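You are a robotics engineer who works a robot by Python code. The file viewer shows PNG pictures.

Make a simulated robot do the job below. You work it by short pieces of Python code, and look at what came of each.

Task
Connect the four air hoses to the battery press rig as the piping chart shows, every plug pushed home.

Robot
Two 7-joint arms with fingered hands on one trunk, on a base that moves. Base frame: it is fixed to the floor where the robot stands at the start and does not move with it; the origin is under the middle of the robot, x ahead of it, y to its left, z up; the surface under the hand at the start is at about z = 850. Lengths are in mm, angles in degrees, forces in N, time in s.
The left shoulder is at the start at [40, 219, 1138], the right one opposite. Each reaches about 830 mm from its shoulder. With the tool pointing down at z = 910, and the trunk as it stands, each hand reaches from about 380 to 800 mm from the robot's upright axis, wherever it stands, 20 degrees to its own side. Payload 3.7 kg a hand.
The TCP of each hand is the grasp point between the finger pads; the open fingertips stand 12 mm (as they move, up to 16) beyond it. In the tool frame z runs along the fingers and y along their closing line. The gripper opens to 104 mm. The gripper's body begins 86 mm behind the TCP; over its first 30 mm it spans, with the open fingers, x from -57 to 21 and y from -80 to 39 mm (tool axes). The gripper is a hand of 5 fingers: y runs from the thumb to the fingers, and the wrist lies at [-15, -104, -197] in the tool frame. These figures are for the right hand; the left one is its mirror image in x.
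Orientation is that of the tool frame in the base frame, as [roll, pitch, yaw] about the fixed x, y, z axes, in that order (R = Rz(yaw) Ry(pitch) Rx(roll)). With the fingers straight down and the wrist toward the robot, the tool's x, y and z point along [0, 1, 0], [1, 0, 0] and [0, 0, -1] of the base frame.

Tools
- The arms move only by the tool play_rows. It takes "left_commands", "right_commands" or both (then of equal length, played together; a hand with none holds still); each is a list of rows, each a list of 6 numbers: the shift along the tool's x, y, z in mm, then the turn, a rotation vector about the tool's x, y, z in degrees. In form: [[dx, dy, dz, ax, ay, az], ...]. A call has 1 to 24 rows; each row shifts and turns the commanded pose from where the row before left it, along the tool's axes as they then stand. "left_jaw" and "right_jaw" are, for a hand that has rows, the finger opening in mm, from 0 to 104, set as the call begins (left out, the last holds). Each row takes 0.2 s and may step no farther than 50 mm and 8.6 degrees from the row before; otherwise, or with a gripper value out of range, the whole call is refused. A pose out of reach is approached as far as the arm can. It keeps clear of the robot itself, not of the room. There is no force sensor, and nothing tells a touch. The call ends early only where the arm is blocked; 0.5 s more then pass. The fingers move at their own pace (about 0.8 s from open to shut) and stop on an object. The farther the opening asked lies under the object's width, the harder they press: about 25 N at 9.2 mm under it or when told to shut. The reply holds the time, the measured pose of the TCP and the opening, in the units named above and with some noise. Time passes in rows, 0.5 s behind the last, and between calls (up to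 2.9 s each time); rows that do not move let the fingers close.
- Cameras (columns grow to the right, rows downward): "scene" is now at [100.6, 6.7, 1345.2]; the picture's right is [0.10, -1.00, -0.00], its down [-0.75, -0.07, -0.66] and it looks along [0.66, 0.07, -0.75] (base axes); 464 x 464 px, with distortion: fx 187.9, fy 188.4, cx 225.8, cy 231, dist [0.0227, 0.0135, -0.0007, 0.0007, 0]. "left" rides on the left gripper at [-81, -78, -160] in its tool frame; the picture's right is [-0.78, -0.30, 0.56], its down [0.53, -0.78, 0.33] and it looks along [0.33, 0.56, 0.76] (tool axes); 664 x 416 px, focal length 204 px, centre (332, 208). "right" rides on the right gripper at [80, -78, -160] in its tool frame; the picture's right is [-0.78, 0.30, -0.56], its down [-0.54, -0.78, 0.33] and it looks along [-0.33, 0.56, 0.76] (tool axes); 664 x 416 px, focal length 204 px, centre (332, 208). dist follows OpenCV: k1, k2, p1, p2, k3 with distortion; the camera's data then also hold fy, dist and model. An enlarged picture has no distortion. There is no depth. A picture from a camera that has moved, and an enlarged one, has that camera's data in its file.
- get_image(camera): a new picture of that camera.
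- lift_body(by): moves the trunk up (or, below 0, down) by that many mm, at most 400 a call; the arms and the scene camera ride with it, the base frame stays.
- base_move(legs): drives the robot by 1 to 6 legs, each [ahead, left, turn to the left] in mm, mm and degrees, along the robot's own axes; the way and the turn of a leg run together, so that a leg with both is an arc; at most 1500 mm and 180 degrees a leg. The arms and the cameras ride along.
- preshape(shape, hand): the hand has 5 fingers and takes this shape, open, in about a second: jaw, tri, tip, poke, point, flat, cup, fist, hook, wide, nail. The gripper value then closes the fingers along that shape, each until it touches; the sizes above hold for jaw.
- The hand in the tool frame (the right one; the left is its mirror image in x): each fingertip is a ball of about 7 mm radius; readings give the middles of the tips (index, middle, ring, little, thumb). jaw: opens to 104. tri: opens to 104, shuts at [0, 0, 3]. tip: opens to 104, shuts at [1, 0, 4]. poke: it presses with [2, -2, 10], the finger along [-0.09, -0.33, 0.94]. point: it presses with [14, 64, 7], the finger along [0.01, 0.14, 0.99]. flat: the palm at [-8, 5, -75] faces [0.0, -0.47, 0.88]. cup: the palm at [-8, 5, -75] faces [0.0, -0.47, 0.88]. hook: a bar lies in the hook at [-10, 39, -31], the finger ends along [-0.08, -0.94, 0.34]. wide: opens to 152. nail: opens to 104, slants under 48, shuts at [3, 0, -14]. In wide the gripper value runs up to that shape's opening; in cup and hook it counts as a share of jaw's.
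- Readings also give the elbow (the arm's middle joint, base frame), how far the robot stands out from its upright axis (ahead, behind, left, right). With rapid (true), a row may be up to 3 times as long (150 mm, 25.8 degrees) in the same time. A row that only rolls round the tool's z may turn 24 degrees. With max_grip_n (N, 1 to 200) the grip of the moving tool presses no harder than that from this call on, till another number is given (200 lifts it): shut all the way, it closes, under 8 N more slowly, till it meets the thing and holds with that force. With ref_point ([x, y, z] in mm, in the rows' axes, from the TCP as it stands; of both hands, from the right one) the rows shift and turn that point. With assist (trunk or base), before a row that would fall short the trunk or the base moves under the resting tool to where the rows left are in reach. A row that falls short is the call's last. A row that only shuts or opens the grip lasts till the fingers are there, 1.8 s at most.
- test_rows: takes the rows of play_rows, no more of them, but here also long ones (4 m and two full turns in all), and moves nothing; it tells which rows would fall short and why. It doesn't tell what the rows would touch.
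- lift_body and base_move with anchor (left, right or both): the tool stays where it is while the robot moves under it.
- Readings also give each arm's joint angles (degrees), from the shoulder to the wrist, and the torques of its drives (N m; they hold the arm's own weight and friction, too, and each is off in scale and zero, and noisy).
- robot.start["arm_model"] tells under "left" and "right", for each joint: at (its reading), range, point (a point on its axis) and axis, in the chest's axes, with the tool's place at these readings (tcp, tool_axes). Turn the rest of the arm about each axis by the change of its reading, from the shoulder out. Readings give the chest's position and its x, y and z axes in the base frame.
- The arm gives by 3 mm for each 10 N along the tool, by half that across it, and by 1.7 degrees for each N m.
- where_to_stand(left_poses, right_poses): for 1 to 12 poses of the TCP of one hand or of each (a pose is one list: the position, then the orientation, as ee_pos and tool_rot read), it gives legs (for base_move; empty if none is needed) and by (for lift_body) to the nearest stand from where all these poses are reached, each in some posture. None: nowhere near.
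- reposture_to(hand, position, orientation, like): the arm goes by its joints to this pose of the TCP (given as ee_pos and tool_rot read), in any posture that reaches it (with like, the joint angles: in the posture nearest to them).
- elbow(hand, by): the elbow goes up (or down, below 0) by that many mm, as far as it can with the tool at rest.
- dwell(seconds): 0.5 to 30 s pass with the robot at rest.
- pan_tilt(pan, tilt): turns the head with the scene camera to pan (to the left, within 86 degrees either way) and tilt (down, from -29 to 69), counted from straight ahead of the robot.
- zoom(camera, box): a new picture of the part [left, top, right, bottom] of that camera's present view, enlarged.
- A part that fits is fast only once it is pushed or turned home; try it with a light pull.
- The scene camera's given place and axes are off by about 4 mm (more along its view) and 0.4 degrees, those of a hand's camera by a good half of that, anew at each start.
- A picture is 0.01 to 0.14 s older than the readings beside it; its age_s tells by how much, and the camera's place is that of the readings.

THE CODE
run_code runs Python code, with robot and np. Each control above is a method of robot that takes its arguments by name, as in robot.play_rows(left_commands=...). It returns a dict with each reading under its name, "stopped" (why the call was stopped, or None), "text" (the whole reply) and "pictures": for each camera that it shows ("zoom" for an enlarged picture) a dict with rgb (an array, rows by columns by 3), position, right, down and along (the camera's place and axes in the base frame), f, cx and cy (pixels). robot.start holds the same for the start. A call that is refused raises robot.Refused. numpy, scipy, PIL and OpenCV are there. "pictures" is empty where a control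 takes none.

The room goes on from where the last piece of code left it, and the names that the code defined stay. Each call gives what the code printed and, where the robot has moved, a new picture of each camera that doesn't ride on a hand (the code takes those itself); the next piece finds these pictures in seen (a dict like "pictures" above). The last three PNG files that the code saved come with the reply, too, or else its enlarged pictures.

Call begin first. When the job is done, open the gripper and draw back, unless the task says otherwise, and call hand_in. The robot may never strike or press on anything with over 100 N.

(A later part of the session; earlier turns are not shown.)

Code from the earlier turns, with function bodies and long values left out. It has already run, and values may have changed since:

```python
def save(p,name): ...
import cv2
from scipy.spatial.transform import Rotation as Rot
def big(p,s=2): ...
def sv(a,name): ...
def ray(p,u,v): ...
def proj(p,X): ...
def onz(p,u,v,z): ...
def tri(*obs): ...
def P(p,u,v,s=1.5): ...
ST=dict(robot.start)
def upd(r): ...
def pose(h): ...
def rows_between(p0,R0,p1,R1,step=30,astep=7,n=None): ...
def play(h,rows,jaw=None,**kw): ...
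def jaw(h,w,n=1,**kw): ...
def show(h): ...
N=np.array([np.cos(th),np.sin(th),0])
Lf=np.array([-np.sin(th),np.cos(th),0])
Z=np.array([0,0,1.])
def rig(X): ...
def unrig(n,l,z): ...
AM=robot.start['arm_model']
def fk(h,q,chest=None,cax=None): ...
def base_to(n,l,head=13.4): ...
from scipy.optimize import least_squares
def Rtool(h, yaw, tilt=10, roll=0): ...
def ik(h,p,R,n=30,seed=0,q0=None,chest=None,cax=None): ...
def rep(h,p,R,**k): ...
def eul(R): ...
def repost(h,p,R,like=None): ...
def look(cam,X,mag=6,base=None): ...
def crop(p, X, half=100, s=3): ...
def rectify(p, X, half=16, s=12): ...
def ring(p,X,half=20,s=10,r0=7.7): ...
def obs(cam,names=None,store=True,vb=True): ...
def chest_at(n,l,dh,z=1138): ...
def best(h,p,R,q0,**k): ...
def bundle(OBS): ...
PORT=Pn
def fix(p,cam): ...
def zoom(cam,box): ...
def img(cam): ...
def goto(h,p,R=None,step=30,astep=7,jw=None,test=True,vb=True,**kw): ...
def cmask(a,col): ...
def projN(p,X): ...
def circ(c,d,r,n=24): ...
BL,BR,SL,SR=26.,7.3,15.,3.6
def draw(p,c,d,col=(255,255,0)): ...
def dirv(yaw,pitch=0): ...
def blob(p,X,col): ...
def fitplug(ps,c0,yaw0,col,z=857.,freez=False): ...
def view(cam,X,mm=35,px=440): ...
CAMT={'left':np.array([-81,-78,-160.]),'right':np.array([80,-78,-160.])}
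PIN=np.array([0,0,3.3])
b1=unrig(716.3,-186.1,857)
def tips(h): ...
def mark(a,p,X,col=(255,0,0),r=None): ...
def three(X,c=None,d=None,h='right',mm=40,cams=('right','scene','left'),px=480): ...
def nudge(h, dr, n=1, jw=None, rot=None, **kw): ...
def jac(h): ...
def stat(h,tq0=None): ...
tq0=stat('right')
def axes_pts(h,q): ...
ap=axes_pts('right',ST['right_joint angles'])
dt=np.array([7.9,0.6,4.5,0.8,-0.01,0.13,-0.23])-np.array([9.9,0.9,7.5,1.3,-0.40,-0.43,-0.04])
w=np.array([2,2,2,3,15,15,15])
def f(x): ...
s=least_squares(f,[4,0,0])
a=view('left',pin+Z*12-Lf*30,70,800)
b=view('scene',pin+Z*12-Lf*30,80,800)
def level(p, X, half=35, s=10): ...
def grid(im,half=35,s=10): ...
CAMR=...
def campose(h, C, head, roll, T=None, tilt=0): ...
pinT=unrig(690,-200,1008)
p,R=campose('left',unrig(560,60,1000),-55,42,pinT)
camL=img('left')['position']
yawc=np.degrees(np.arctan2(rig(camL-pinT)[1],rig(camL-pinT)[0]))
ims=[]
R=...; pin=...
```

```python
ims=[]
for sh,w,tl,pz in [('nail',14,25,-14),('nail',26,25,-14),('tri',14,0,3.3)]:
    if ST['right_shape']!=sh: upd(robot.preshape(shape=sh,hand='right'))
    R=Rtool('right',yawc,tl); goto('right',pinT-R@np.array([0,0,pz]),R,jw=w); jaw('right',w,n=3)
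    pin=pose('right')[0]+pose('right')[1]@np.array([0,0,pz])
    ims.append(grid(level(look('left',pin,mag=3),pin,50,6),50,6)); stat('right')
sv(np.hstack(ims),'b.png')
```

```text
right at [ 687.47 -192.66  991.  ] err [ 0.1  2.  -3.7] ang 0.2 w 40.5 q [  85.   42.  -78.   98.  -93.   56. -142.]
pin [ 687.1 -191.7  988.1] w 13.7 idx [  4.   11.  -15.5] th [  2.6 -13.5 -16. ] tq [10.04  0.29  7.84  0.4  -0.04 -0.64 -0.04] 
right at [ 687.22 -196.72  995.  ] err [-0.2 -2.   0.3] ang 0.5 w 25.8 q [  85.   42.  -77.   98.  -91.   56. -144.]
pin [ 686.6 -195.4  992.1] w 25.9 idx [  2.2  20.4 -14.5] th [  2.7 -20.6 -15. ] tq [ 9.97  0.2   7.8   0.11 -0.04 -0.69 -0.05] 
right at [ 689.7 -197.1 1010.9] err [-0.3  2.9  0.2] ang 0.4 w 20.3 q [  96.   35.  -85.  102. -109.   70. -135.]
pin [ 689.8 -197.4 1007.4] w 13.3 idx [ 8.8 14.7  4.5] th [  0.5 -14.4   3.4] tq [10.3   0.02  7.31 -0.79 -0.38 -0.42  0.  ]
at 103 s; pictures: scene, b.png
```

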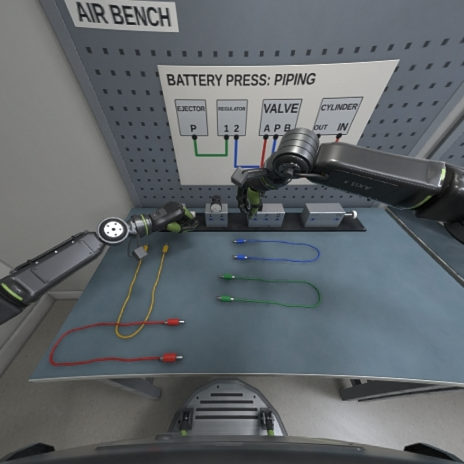

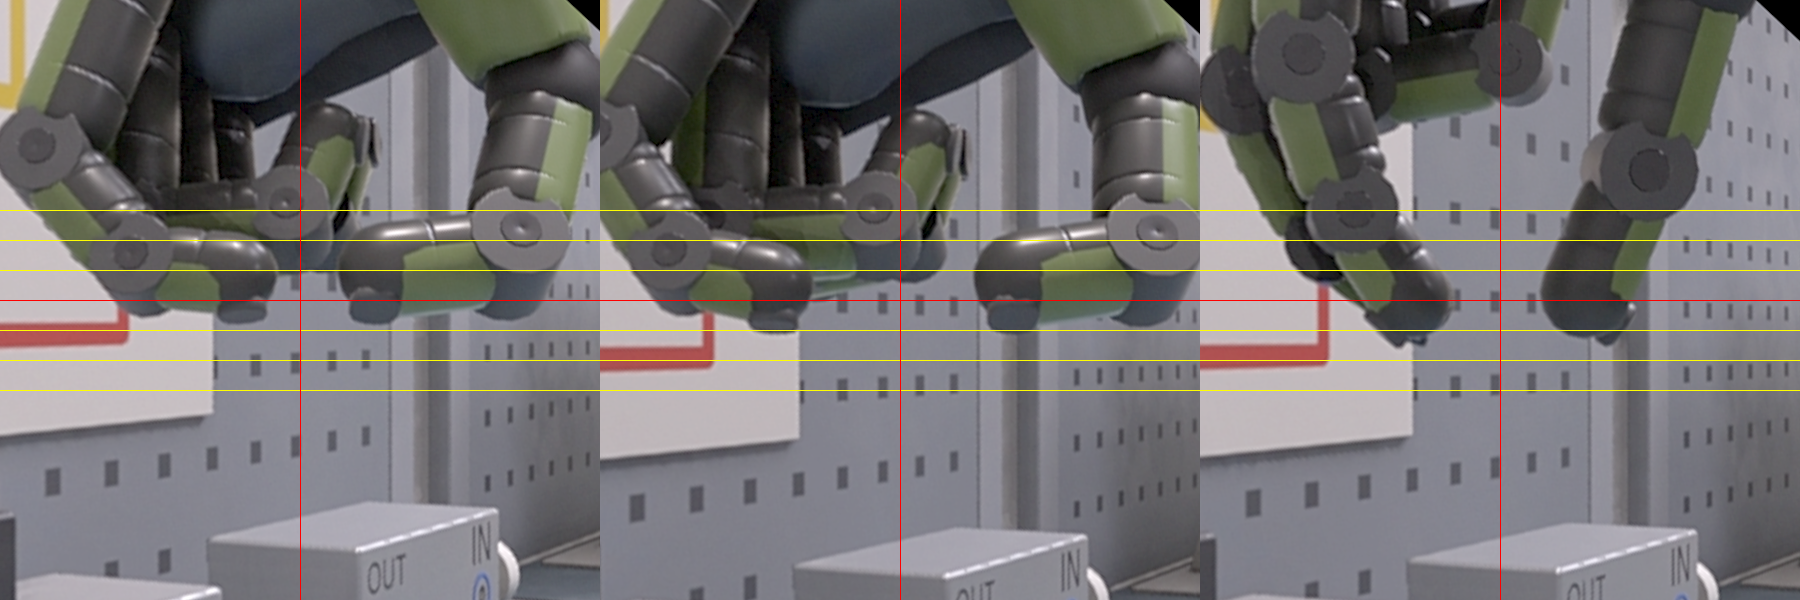

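```python
upd(robot.preshape(shape='tip',hand='right')); jaw('right',30,n=4)
goto('right',unrig(700,-230,940),Rtool('right',87,25))
A=view('right',b1); B=view('scene',b1); C=view('left',b1)
ims=[]
for p in (A,B,C):
    c,y=fitplug([p],b1,87,'b'); ims.append(draw(p,c,dirv(y)))
c,y=fitplug([A,B,C],b1,87,'b',freez=True)
sv(np.hstack(ims),'a.png')
```

```text
right at [ 701.34 -232.36  941.7 ] err [ 1.3 -2.4  1.7] ang 0.3 w 29.6 q [  82.   47.  -84.  109. -124.   58.  -98.]
plug ['right'] [ 719.92 -184.72  857.  ] yaw 95.5 rms 0.16 bias [0.03]
plug ['scene'] [ 717.52 -184.48  857.  ] yaw 96.2 rms 0.18 bias [-0.12]
plug ['left'] [ 718.86 -189.94  857.  ] yaw 99.3 rms 0.86 bias [-0.65]
plug ['right', 'scene', 'left'] [ 716.75 -184.95  859.15] yaw 98.0 rms 1.33 bias [-0.15 -0.08 -0.61]
at 107 s; pictures: scene, a.png
```

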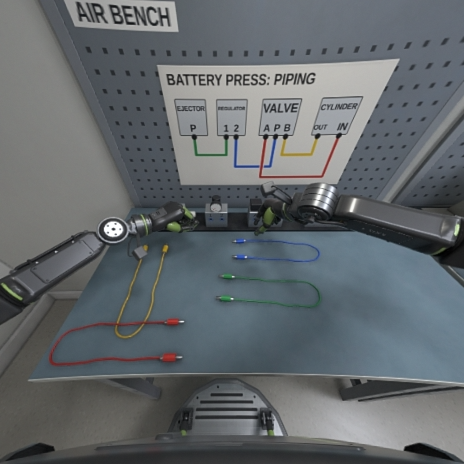

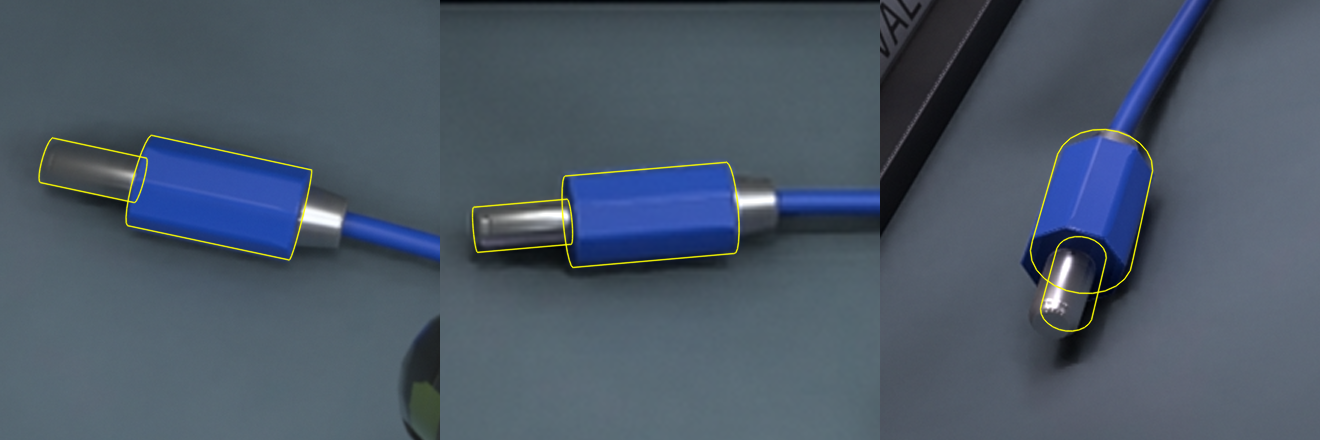

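```python
def pinpos(h): p,R=pose(h); return p+R@PIN
def settle(h,p,R=None,tol=1.0,n=3):
    for i in range(n):
        e=p-pose(h)[0]
        if np.linalg.norm(e)<tol: break
        nudge(h,rig(e)*0.8)
b1=unrig(718.7,-184.6,857); yaw=96; R=Rtool('right',yaw,25); d=dirv(yaw)
tgt=b1-d*1.0-R@PIN
goto('right',tgt+Z*25,R); goto('right',tgt+Z*10,R,step=8); settle('right',tgt+Z*10)
tq0=stat('right')
for i in range(5):
    nudge('right',(0,0,-2)); tq=stat('right',tq0)
    if abs(tq[5]-tq0[5])>0.25: break
def lv(X,cam='left',half=30,s=8):
    return grid(level(look(cam,X,mag=5),X,half,s),half,s)
ps=three(b1,b1,d); sv(lv(b1,half=40,s=10),'b.png')
```

```text
right at [ 716.16 -186.14  886.6 ] err [-2.8  0.8  1.6] ang 0.4 w 29.6 q [  77.   39.  -86.   99. -123.   48. -109.]
right at [ 721.51 -185.25  869.1 ] err [ 2.6  1.7 -0.9] ang 0.5 w 29.6 q [  75.   38.  -87.   97. -126.   46. -108.]
pin [ 719.  -186.2  868.3] w 29.6 idx [ 0.1 22.1  4.2] th [  0.2 -23.    2.5] tq [10.5   0.18  7.54  1.06 -0.22 -0.51 -0.1 ] 
pin [ 719.7 -186.1  865.9] w 29.6 idx [ 0.1 22.1  4.2] th [  0.2 -23.    2.5] tq [10.1   0.41  7.44  0.81 -0.35 -0.57  0.02] F [ 1.4  0.7 -1. ]
pin [ 719.6 -185.3  863. ] w 29.6 idx [ 0.1 22.1  4.2] th [  0.2 -23.    2.5] tq [ 9.92  0.44  7.6   1.13 -0.33 -0.59 -0.01] F [ 0.9  0.6 -0.7]
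pin [ 720.  -187.4  859.9] w 29.6 idx [ 0.1 22.1  4.2] th [  0.2 -23.    2.5] tq [ 9.8   1.    7.37  1.02 -0.31 -0.57  0.01] F [ 0.8  0.3 -0.7]
pin [ 720.  -185.5  860.4] w 29.6 idx [ 0.1 22.1  4.2] th [  0.2 -23.    2.5] tq [10.19  0.5   7.15  1.11 -0.19 -0.45 -0.09] F [-0.3 -0.2 -0.3]
pin [ 719.5 -186.6  858. ] w 29.9 idx [ 0.1 22.1  4.2] th [  0.9 -21.9   3.2] tq [ 9.13  1.19  5.91  0.62 -0.14 -0.33 -0.2 ] F [ 0.4  0.1 -2.7]
at 114 s; pictures: scene, a.png, b.png
```

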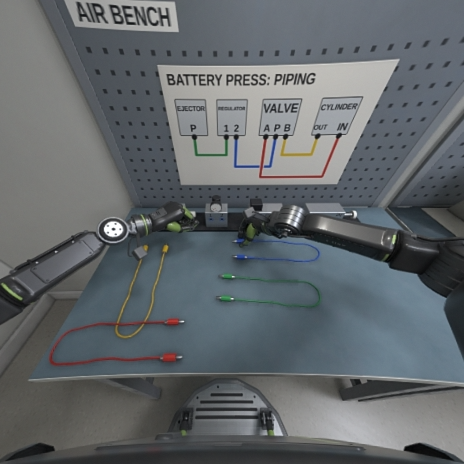

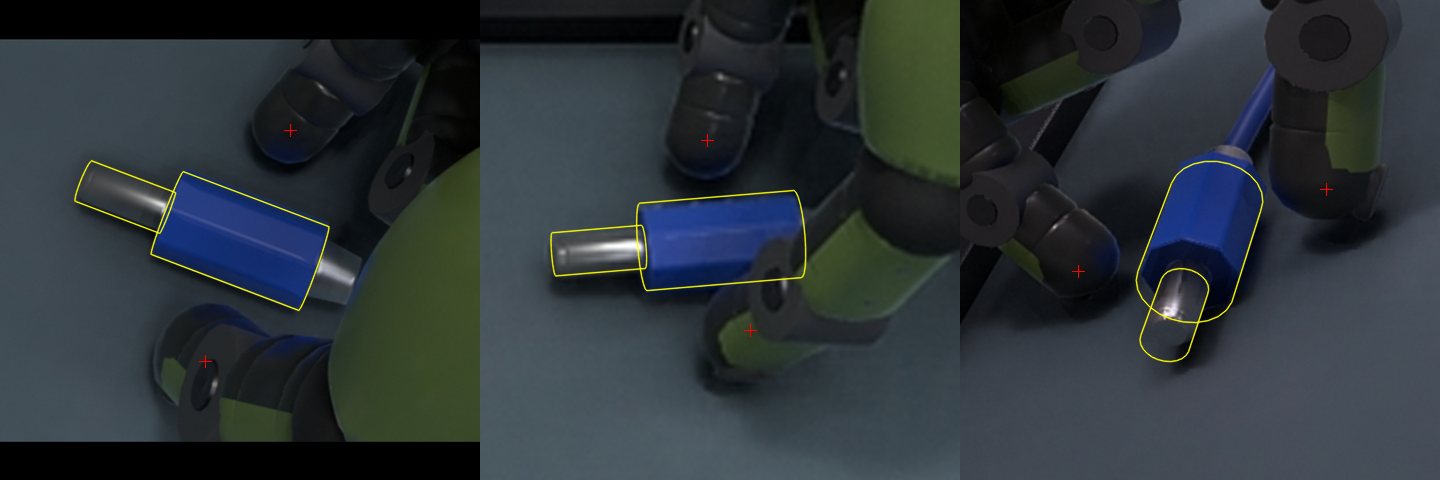

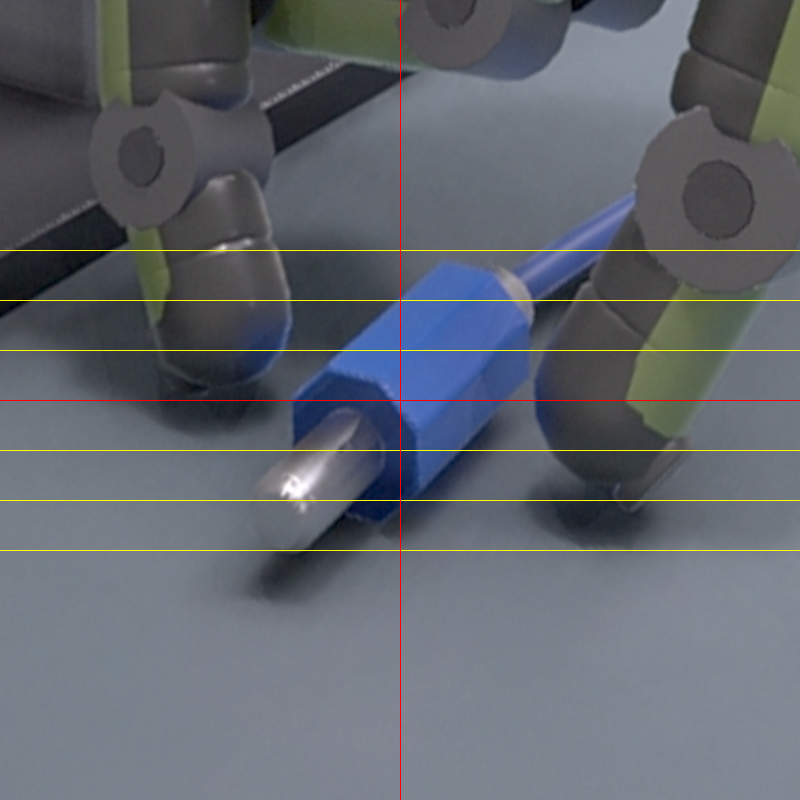

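```python
ims=[]
jaw('right',0,max_grip_n=6); stat('right',tq0); ims.append(lv(b1,half=30,s=8))
jaw('right',0,n=2,max_grip_n=25); stat('right',tq0); ims.append(lv(b1,half=30,s=8))
nudge('right',(0,0,30),n=5); stat('right',tq0)
pin=pinpos('right'); ims.append(lv(pin,half=30,s=8))
ps=three(pin,pin+d,d)
sv(np.hstack(ims),'b.png')
```

```text
pin [ 719.1 -186.4  858. ] w 9.0 idx [ 1.4 11.3  4.3] th [  0.7 -13.6   2.6] tq [ 9.22  1.15  6.49  0.48 -0.29 -0.2  -0.2 ] F [ 0.7 -0.5 -2.4]
pin [ 719.3 -186.4  857.6] w 6.4 idx [1.6 9.9 3.9] th [  1.6 -12.    3.5] tq [ 9.16  1.17  6.36  0.87 -0.36 -0.27 -0.1 ] F [ 0.8 -0.2 -2.3]
pin [ 717.9 -187.4  886.4] w 6.5 idx [1.6 9.1 4.4] th [  0.7 -13.    2.6] tq [10.34  0.24  7.71  0.69 -0.23 -0.52 -0.09] F [ 0.6  0.2 -0.4]
at 119 s; pictures: scene, a.png, b.png
```

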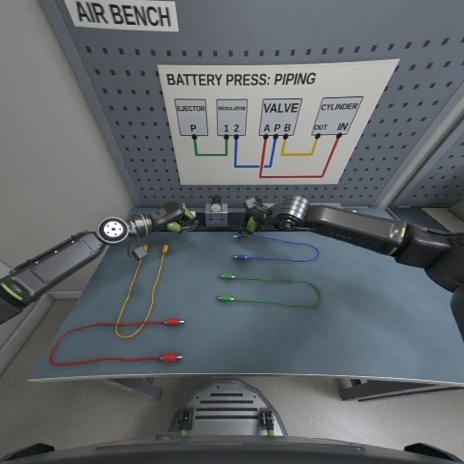

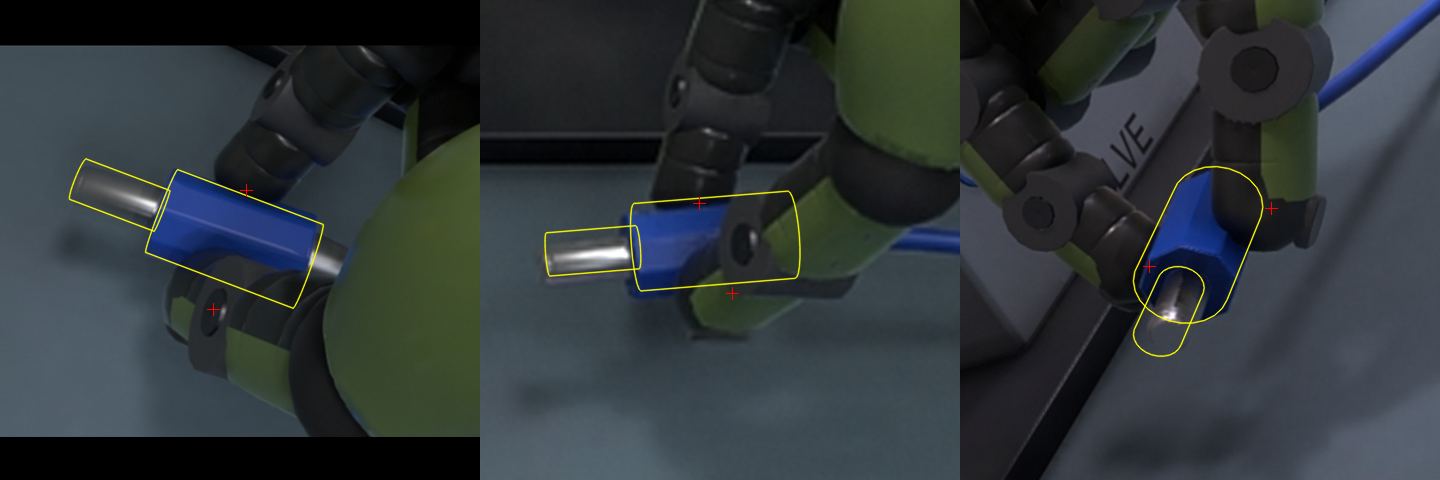

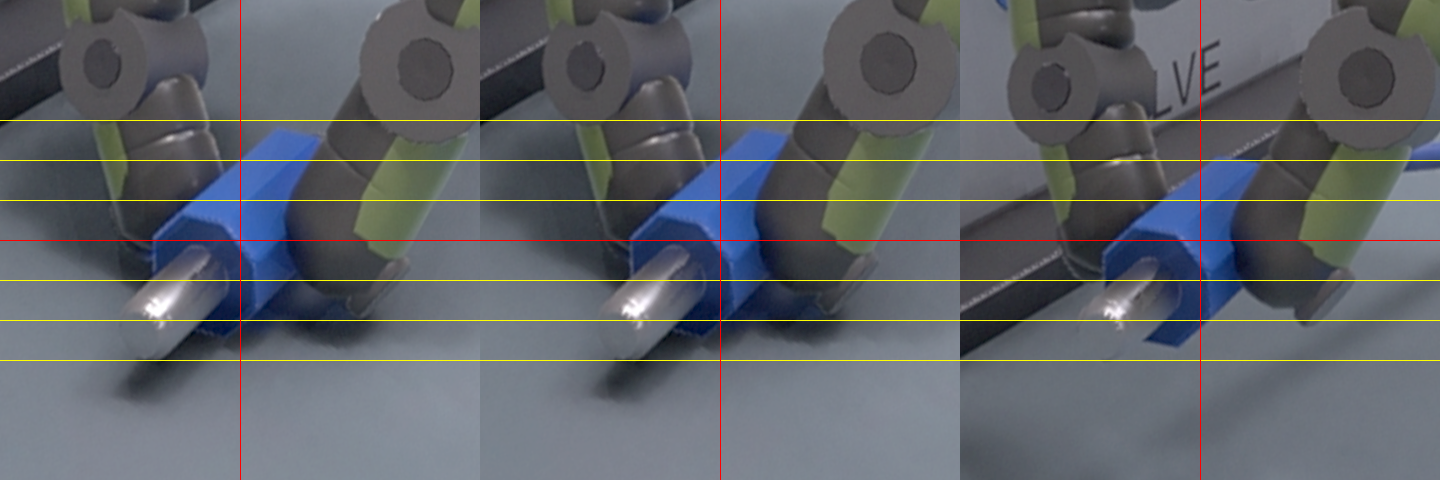

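```python
def goto_pin(h,X,R,**k): return goto(h,X-R@PIN,R,**k)
goto_pin('right',unrig(705,-240,905),Rtool('right',50,25),step=15,astep=5)
goto_pin('right',PORT['VP']-55*N,Rtool('right',0,25),step=15,astep=5)
stat('right')
pin=pinpos('right')
ps=three(pin+N*20,pin+N,N,mm=45); sv(big(img('left')),'b.png')
```

```text
right at [ 706.65 -240.31  907.8 ] err [ 2.5  0.8 -0.2] ang 0.2 w 6.9 q [  75.   36.  -83.  112. -146.   88.  -57.]
right at [ 729.22 -281.05  899.2 ] err [-1.6  0.1 -1.2] ang 0.4 w 8.1 q [  91.   18. -104.   88. -121.  105.  -13.]
pin [ 730.6 -281.1  896.2] w 8.1 idx [ 1.3 10.2  4. ] th [  3.7 -13.2   3.1] tq [11.55  0.48  6.31 -0.24 -0.43  0.57 -0.06]
at 123 s; pictures: scene, a.png, b.png
```

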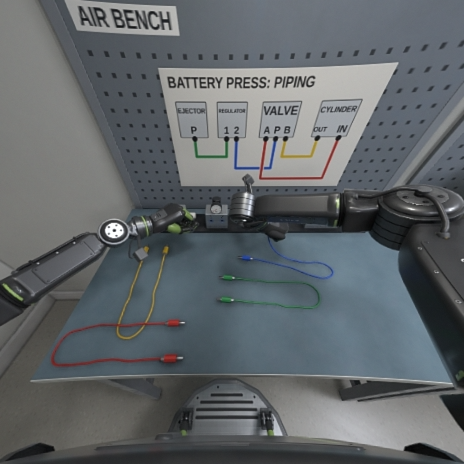

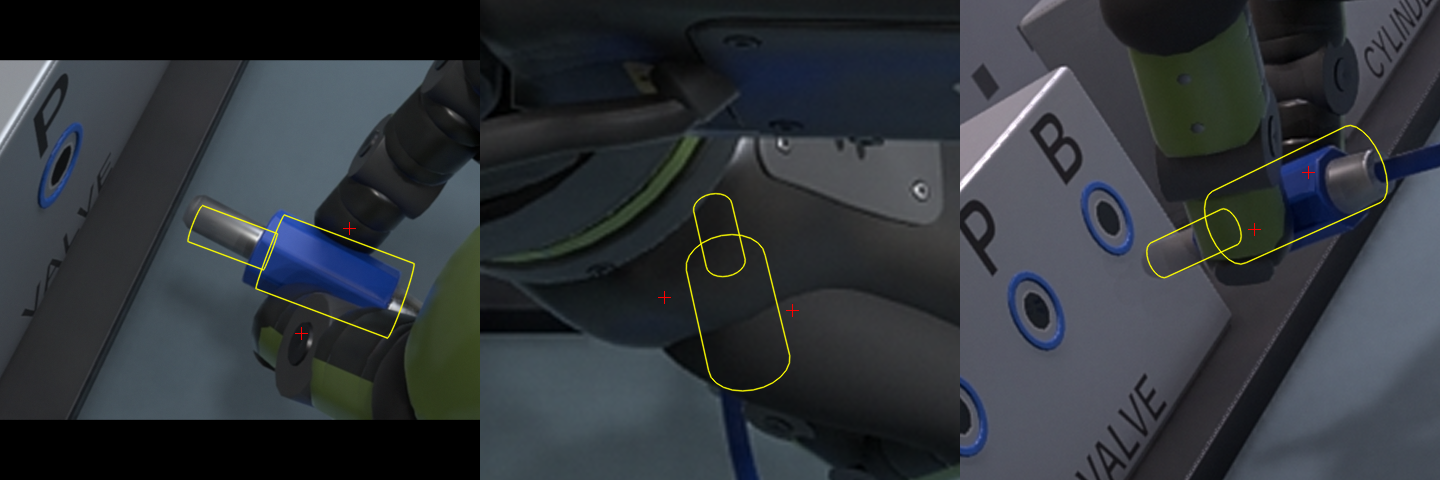

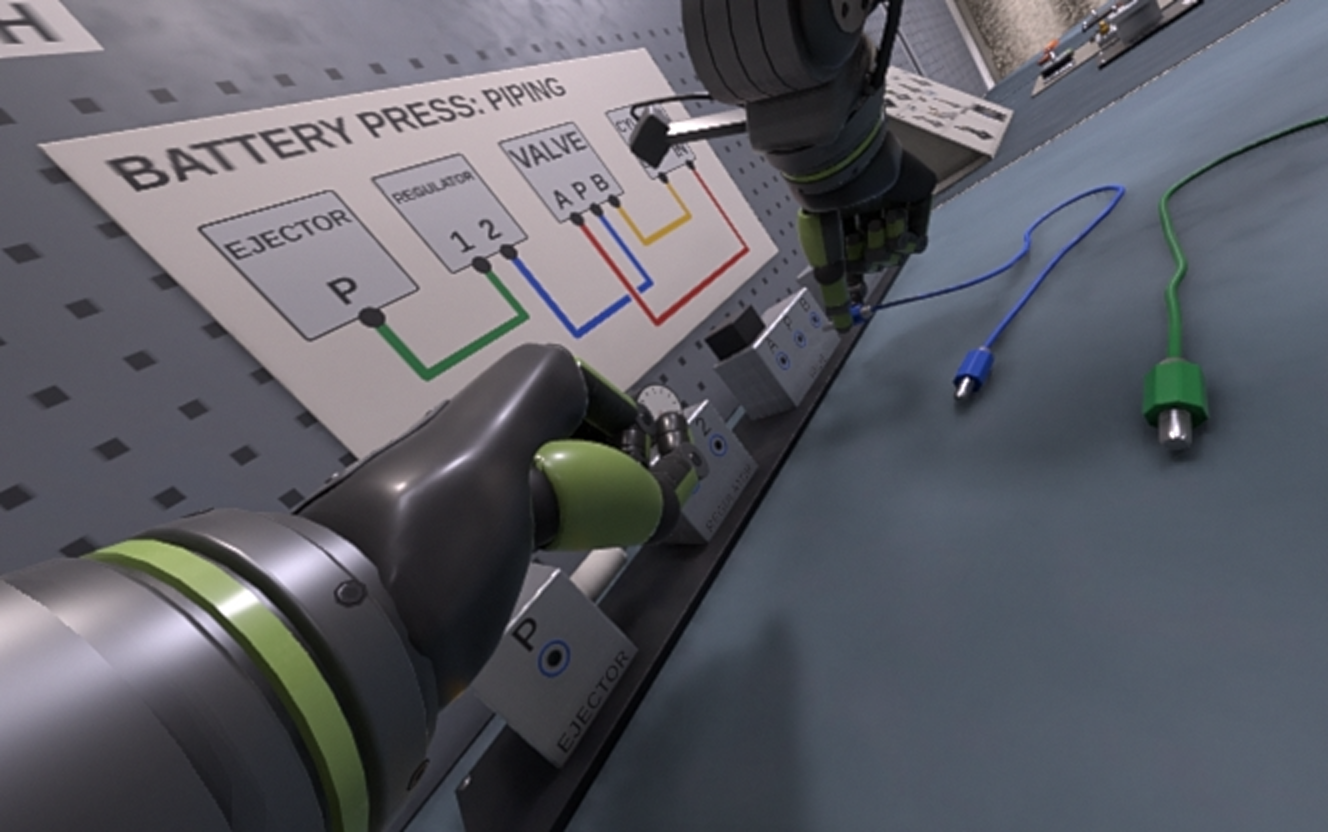

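```python
def virt(p,X,mm=35,px=700,up=None,g=0.65):
    o=np.array(p['position']); al=X-o; D=np.linalg.norm(al); al/=D
    up=Z if up is None else up
    rt=np.cross(al,up); rt/=np.linalg.norm(rt); dn=np.cross(al,rt); f=px/2/mm*D
    u,v=np.meshgrid(np.arange(px)-px/2,np.arange(px)-px/2)
    d=al+u[...,None]*rt/f+v[...,None]*dn/f; z=d@p['along']
    uu=p['cx']+p['f']*(d@p['right'])/z; vv=p['cy']+p['f']*(d@p['down'])/z
    im=cv2.remap(np.asarray(p['rgb']),uu.astype(np.float32),vv.astype(np.float32),cv2.INTER_CUBIC)
    return dict(rgb=np.clip(255*(im/255.)**g,0,255).astype(np.uint8),raw=im,position=o,right=rt,down=dn,along=al,f=f,cx=px/2,cy=px/2,cam=p['cam'])
def vv(cam,X,mm=35,px=700,up=None,mag=None):
    base=img(cam); z=(X-base['position'])@base['along']; H=base['rgb'].shape[0]
    D=np.linalg.norm(X-base['position'])
    m=mag or float(np.clip(H/(2.1*mm*base['f']/z*(D/z)**0.5),1.5,6))
    return virt(look(cam,X,mag=m,base=base),X,mm,px,up)
def ticks(a,step=50):
    a=np.ascontiguousarray(a).copy()
    for k in range(step,a.shape[1],step):
        cv2.line(a,(k,0),(k,6),(255,255,255),1); cv2.line(a,(0,k),(6,k),(255,255,255),1)
    return a
X=pinpos('right')+N*8
A=vv('right',X,32,up=N); B=vv('left',X,32)
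sv(np.hstack([A['rgb'],B['rgb']]),'a.png')
```

```text
at 123 s; pictures: a.png
```

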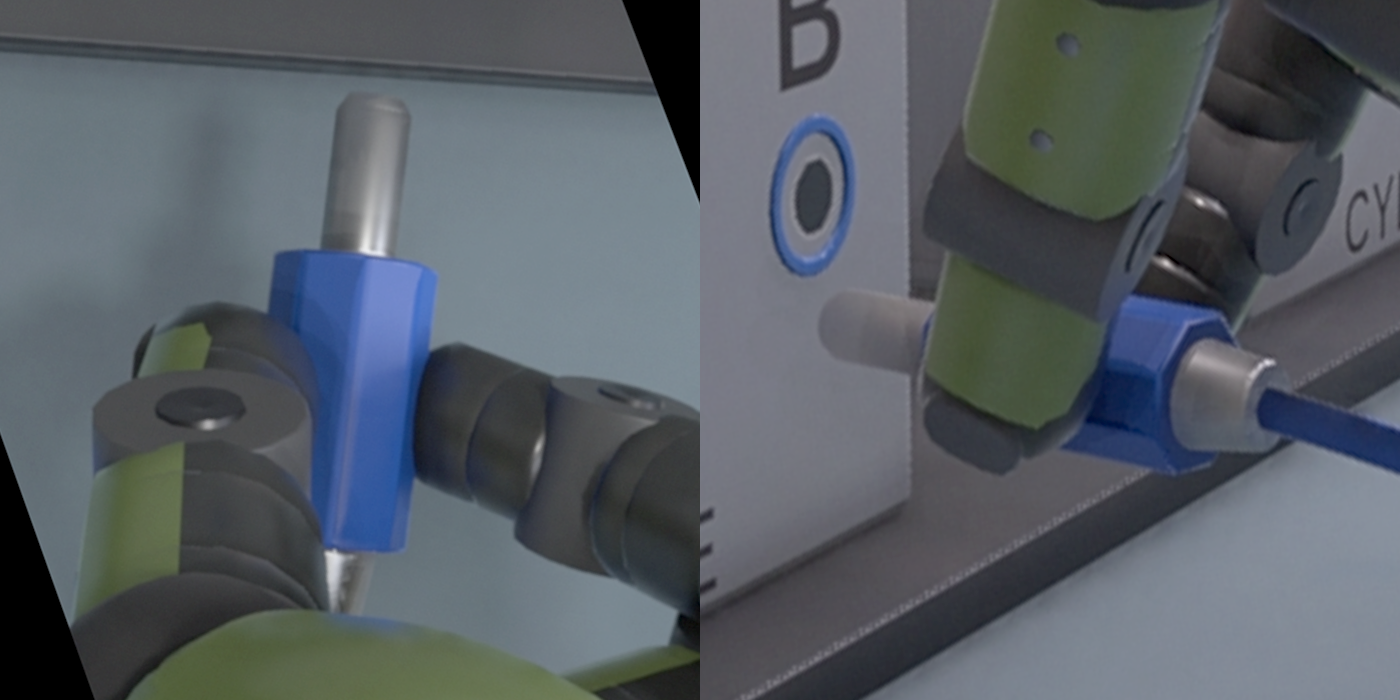

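```python
def fitpts(pts,T0,yaw0=0):
    def f(x):
        d=dirv(x[3],x[4]); r=[]
        for p,s,u,v in pts:
            X=x[:3]-d*s; r+=list((proj(p,X)-[u,v])/(p['f']/((X-p['position'])@p['along'])))
        return np.array(r)
    s=least_squares(f,np.r_[T0,yaw0,0]); x=s.x
    print('tip',rig(x[:3]).round(1),'yaw %.1f pitch %.1f'%(x[3],x[4]),'res',s.fun.round(1))
    return x[:3],dirv(x[3],x[4])
def drawT(p,T,d,col=(255,255,0)):
    a=np.ascontiguousarray(p['rgb']).copy()
    for segs in [[(0,2.6),(1,3.5),(15,3.5)],[(15,BR),(41,BR)],[(41,5.2),(48,4.1)]]:
        pts=projN(p,np.vstack([circ(T-d*s,d,r) for s,r in segs]))
        cv2.polylines(a,[(cv2.convexHull(pts.astype(np.float32))*16).astype(np.int32)],True,col,1,cv2.LINE_AA,4)
    return a
T,d=fitpts([(A,0,375,97),(A,15,357,262),(A,41,332,548),(B,0,136,321),(B,41,499,392),(B,48,568,404)],X+N*20)
HOLD={}
def hold(h,T,d):
    p,R=pose(h); HOLD[h]=(R.T@(T-p),R.T@d); print('in hand',HOLD[h])
def plug(h):
    p,R=pose(h); return p+R@HOLD[h][0],R@HOLD[h][1]
hold('right',T,d)
sv(np.hstack([drawT(A,T,d),drawT(B,T,d)]),'a.png')
obs('left',['VA','VP','VB'],store=False); print(rig(PORT['VP']))
```

```text
tip [ 762.2 -283.7  895.6] yaw -6.9 pitch 0.5 res [-0.1 -0.2 -0.1 -0.6 -0.8 -1.   0.5 -0.1  0.8 -0.2  0.6 -0.2]
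in hand (array([28.46,  2.69, 17.04]), array([0.91, 0.12, 0.41]))
left {'VA': array([-241.1,  897.3]), 'VP': array([-280.9,  897.4]), 'VB': array([-320.8,  897.4])}
[ 787.21 -281.1   897.43]
at 123 s; pictures: a.png
```

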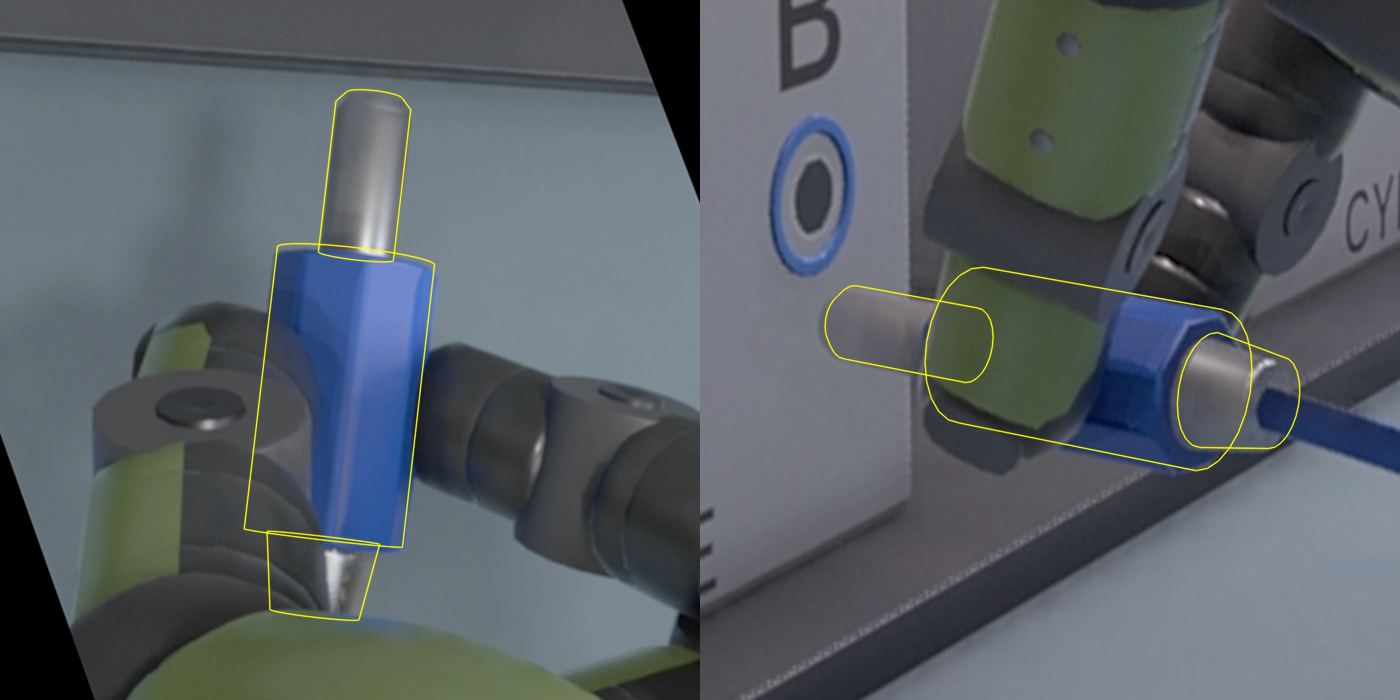

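```python
AX=dirv(-0.3)
def aim(h,Tt,dt=None,n=3):
    # move so that the held plug's tip comes to Tt (and its axis to dt)
    T,d=plug(h); p,R=pose(h)
    if dt is None: Q=np.eye(3)
    else:
        c=np.cross(d,dt); Q=Rot.from_rotvec(c/ (np.linalg.norm(c)+1e-9)*np.arcsin(min(1,np.linalg.norm(c)))).as_matrix()
    R1=Q@R; p1=Tt-R1@HOLD[h][0]
    play(h,rows_between(p,R,p1,R1,step=8,astep=3))
    T,d=plug(h); print('tip now',rig(T).round(1),'dir',rig(d).round(3))
def porthole(p,X):
    q=dict(p); q['rgb']=p['raw']; return ring(q,X)
def pair(h,o,port,mm=26,px=700,off=-12,ov=True):
    X=PORT[port]+N*off
    A=vv(h,X,mm,px,up=N); B=vv(o,X,mm,px)
    T,d=plug(h); ims=[]
    for p in (A,B):
        a=drawT(p,T,d) if ov else p['rgb'].copy()
        if ov:
            pts=projN(p,circ(PORT[port],N,8.7,48)); cv2.polylines(a,[(pts*16).astype(np.int32)],True,(255,0,0),1,cv2.LINE_AA,4)
        print(p['cam'],'pred tip',proj(p,T).round(0),'port',proj(p,PORT[port]).round(0),end=' | ')
        ims.append(a)
    print(); sv(np.hstack(ims),'a.png'); return A,B
aim('right',PORT['VP']-AX*6,dirv(0.5,0))
A,B=pair('right','left','VP',mm=30,off=-18); stat('right')
```

```text
tip now [ 782.6 -280.9  898.7] dir [1.   0.01 0.01]
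right pred tip [354. 194.] port [350. 144.] | left pred tip [218. 317.] port [174. 323.] | 
pin [ 750.9 -282.3  899.5] w 7.8 idx [ 1.3 10.2  4. ] th [  3.2 -13.    3.1] tq [11.44  0.77  5.96 -0.39 -0.56  0.36 -0.04]
at 124 s; pictures: scene, a.png
```

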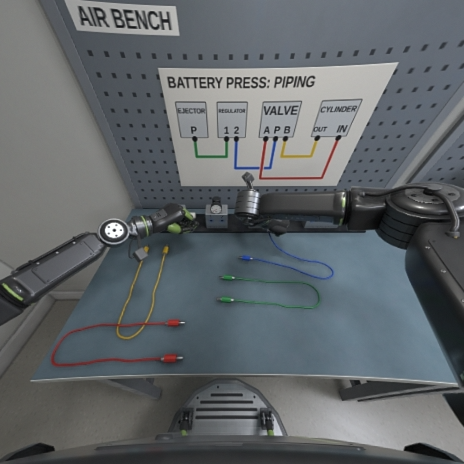

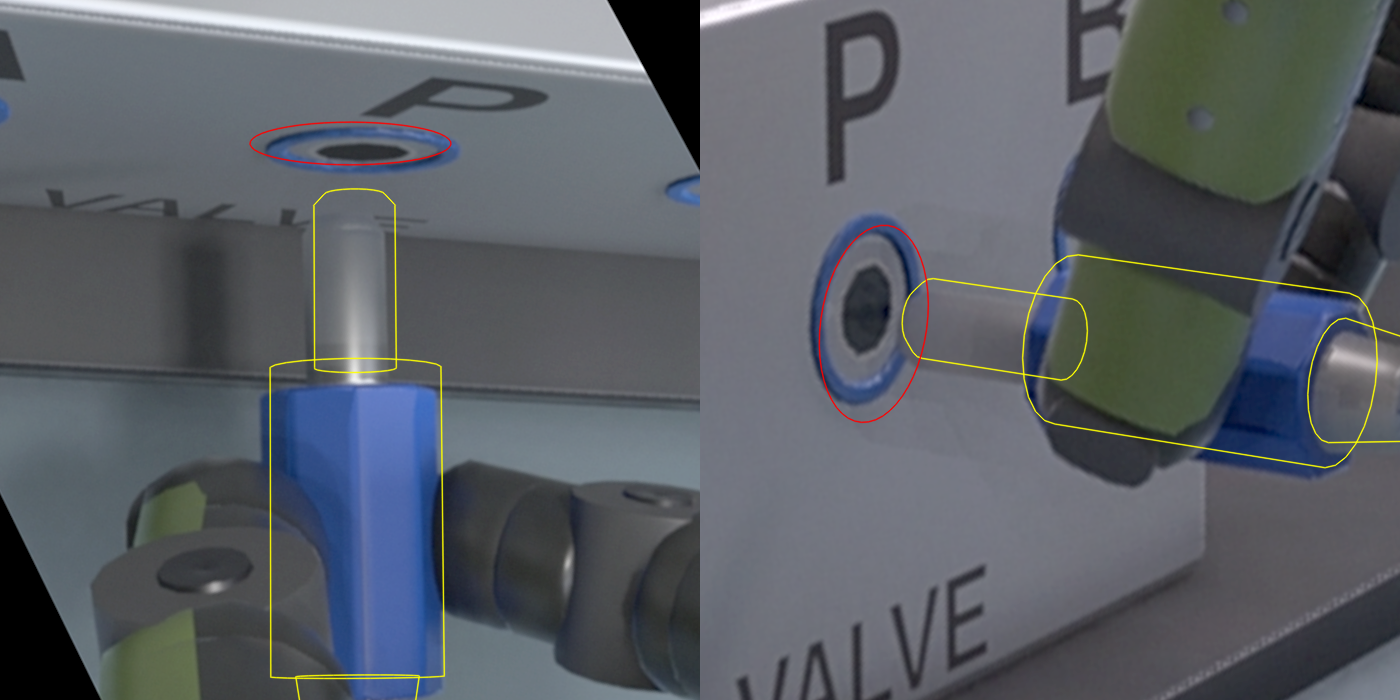

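```python
def anchor(p,X,u,v):
    o,d=ray(p,u,v); e=(X-o)-d*((X-o)@d); q=dict(p); q['position']=o+e; return q
def rel(A,B,port,ha,hb,pa,pb,save=True):
    A2=anchor(A,PORT[port],*ha); B2=anchor(B,PORT[port],*hb)
    T,d=fitpts([(A2,*x) for x in pa]+[(B2,*x) for x in pb],PORT[port]-N*5)
    e=rig(PORT[port]-T); print('to hole',e.round(1))
    if save: sv(np.hstack([drawT(A2,T,d),drawT(B2,T,d)]),'b.png')
    return e,T,d
e,T,d=rel(A,B,'VP',(363,152),(166,310),[(0,344,214),(15,346,392)],[(0,228,327),(41,645,392)])
```

```text
tip [ 781.  -279.8  896.9] yaw 1.5 pitch 0.6 res [ 0.2  0.7  0.4  0.3 -0.9  0.1 -0.3  0. ]
to hole [ 6.2 -1.3  0.5]
at 124 s; pictures: b.png
```

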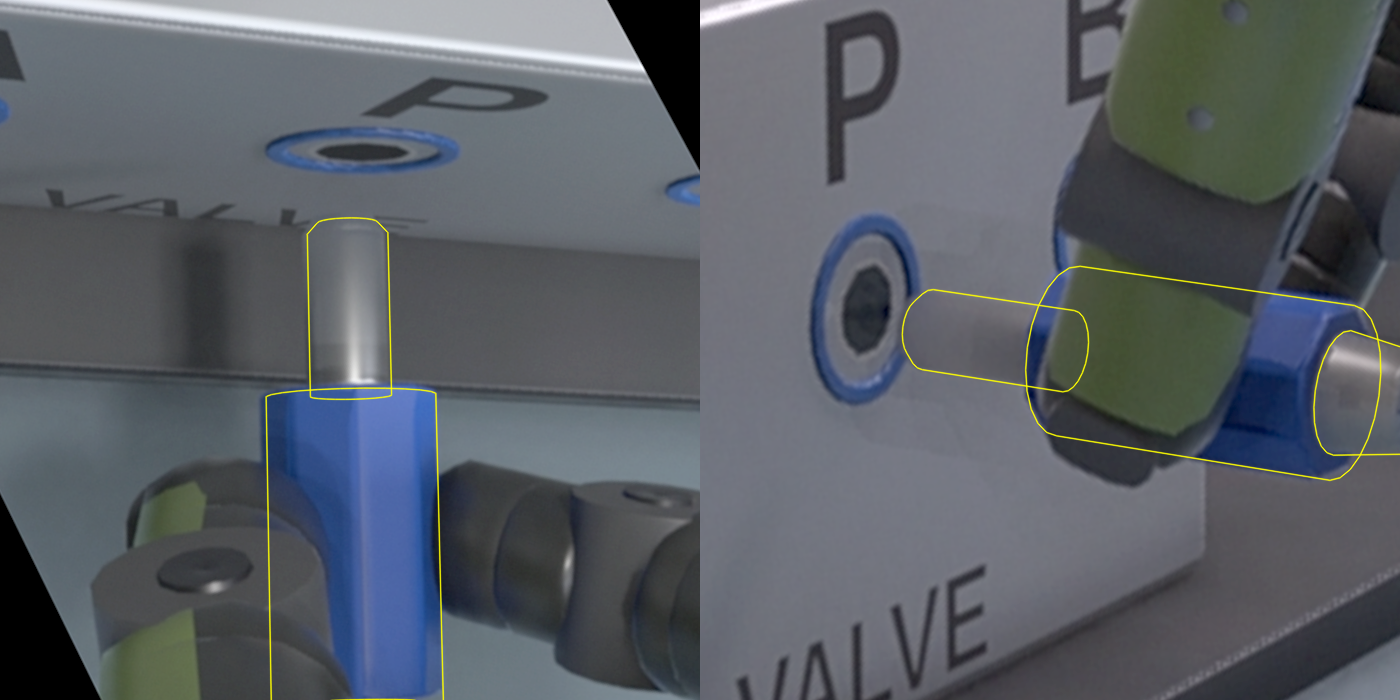

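```python
hold('right',T,d)
nudge('right',(4,-1.6,0.2),n=2); tq0=stat('right')
A,B=pair('right','left','VP',mm=22,off=-10,ov=False)
```

```text
in hand (array([26.47,  1.37, 18.08]), array([0.91, 0.1 , 0.4 ]))
pin [ 753.3 -284.2  900.4] w 8.4 idx [1.2 9.6 4.2] th [  0.1 -14.4   3.5] tq [11.02  0.57  6.21 -0.56 -0.51  0.45 -0.02] 
right pred tip [362. 252.] port [350. 193.] | left pred tip [272. 329.] port [217. 329.] |
at 126 s; pictures: scene, a.png
```

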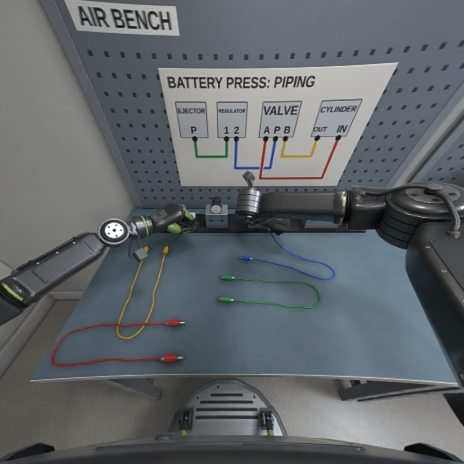

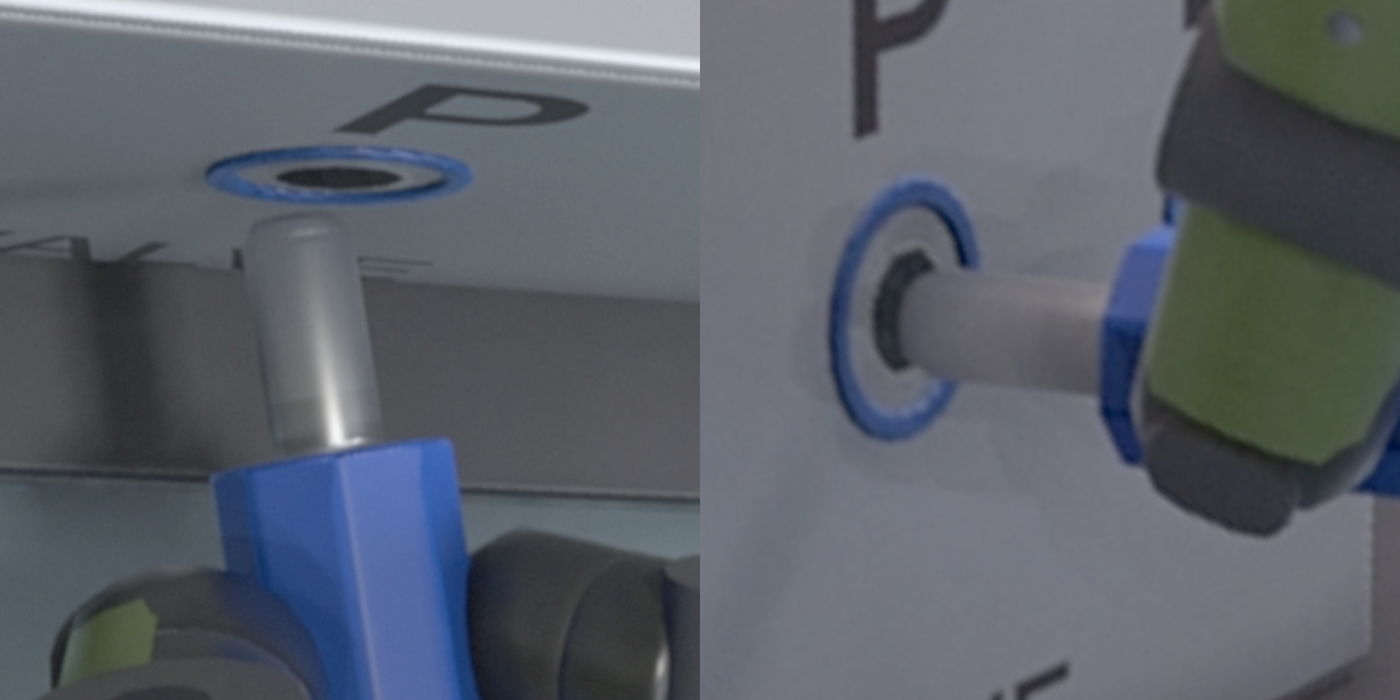

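```python
ims=[]
for i in range(4):
    upd(robot.dwell(seconds=0.7)); stat('right')
    ims.append(vv('right',PORT['VP']-N*22,32,450,up=N)['rgb'])
sv(np.hstack(ims),'a.png')
```

```text
pin [ 753.1 -284.4  900.3] w 7.4 idx [1.2 9.6 4.2] th [  2.3 -14.2   3. ] tq [11.41  0.1   6.27 -0.78 -0.49  0.39 -0.05] 
pin [ 753.1 -284.3  900.3] w 7.4 idx [1.2 9.6 4.2] th [  2.3 -14.2   3. ] tq [11.16 -0.17  6.23 -0.63 -0.5   0.4  -0.04] 
pin [ 753.1 -284.3  900.3] w 7.6 idx [1.2 9.6 4.2] th [  2.7 -13.1   2.6] tq [11.21  0.04  6.18 -0.97 -0.53  0.37 -0.04] 
pin [ 753.1 -284.3  900.3] w 7.6 idx [1.2 9.6 4.2] th [  2.7 -13.1   2.6] tq [11.2   0.    6.2  -0.65 -0.51  0.39 -0.05]
at 128 s; pictures: scene, a.png
```

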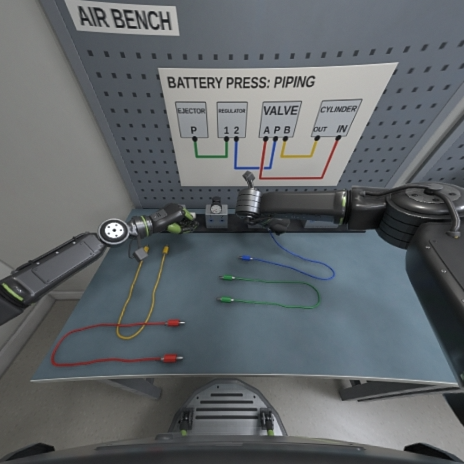

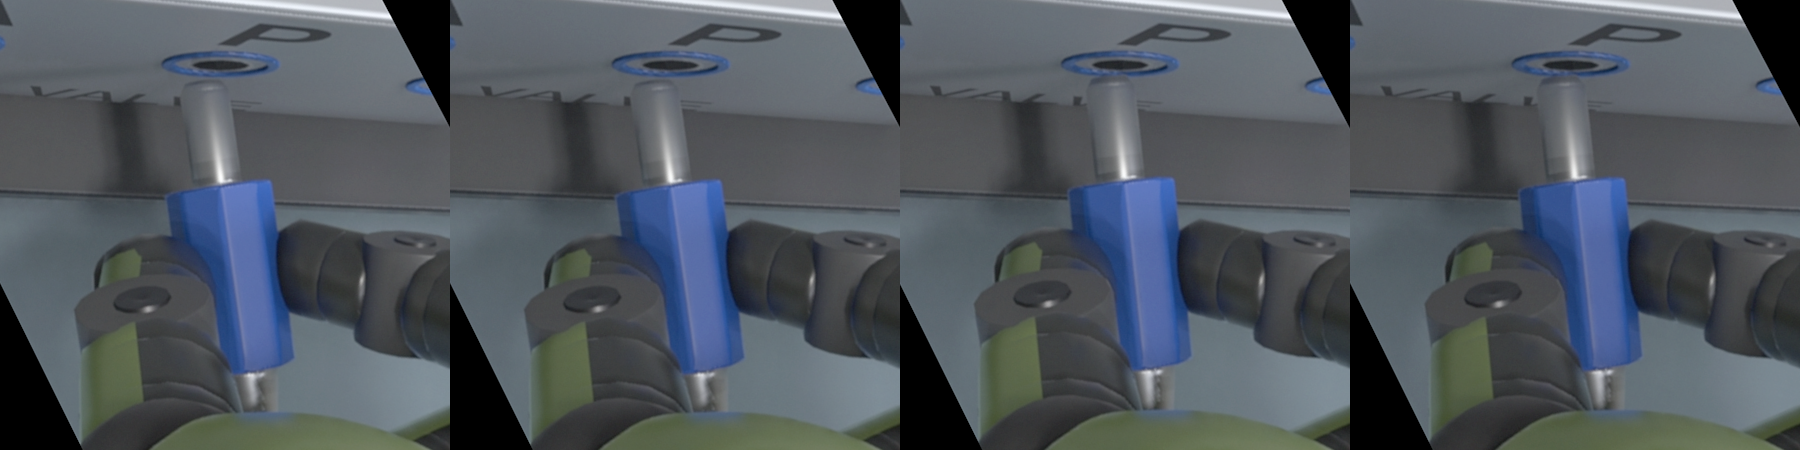

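```python
tq0=stat('right')
nudge('right',(6,-0.3,0),n=2); stat('right',tq0)
A,B=pair('right','left','VP',mm=26,off=-14,ov=False)
```

```text
pin [ 753.1 -284.3  900.3] w 7.6 idx [1.2 9.6 4.2] th [  2.7 -13.1   2.6] tq [11.2   0.    6.2  -0.65 -0.51  0.39 -0.05] 
pin [ 758.7 -283.6  900. ] w 7.1 idx [ 1.1 10.2  3.4] th [  1.7 -12.7   2.7] tq [12.31 -0.44  6.67 -2.11 -1.09  0.    0.1 ] F [ 3.9  0.2 -0.1]
right pred tip [349. 143.] port [350. 164.] | left pred tip [174. 325.] port [192. 326.] |
at 129 s; pictures: scene, a.png
```

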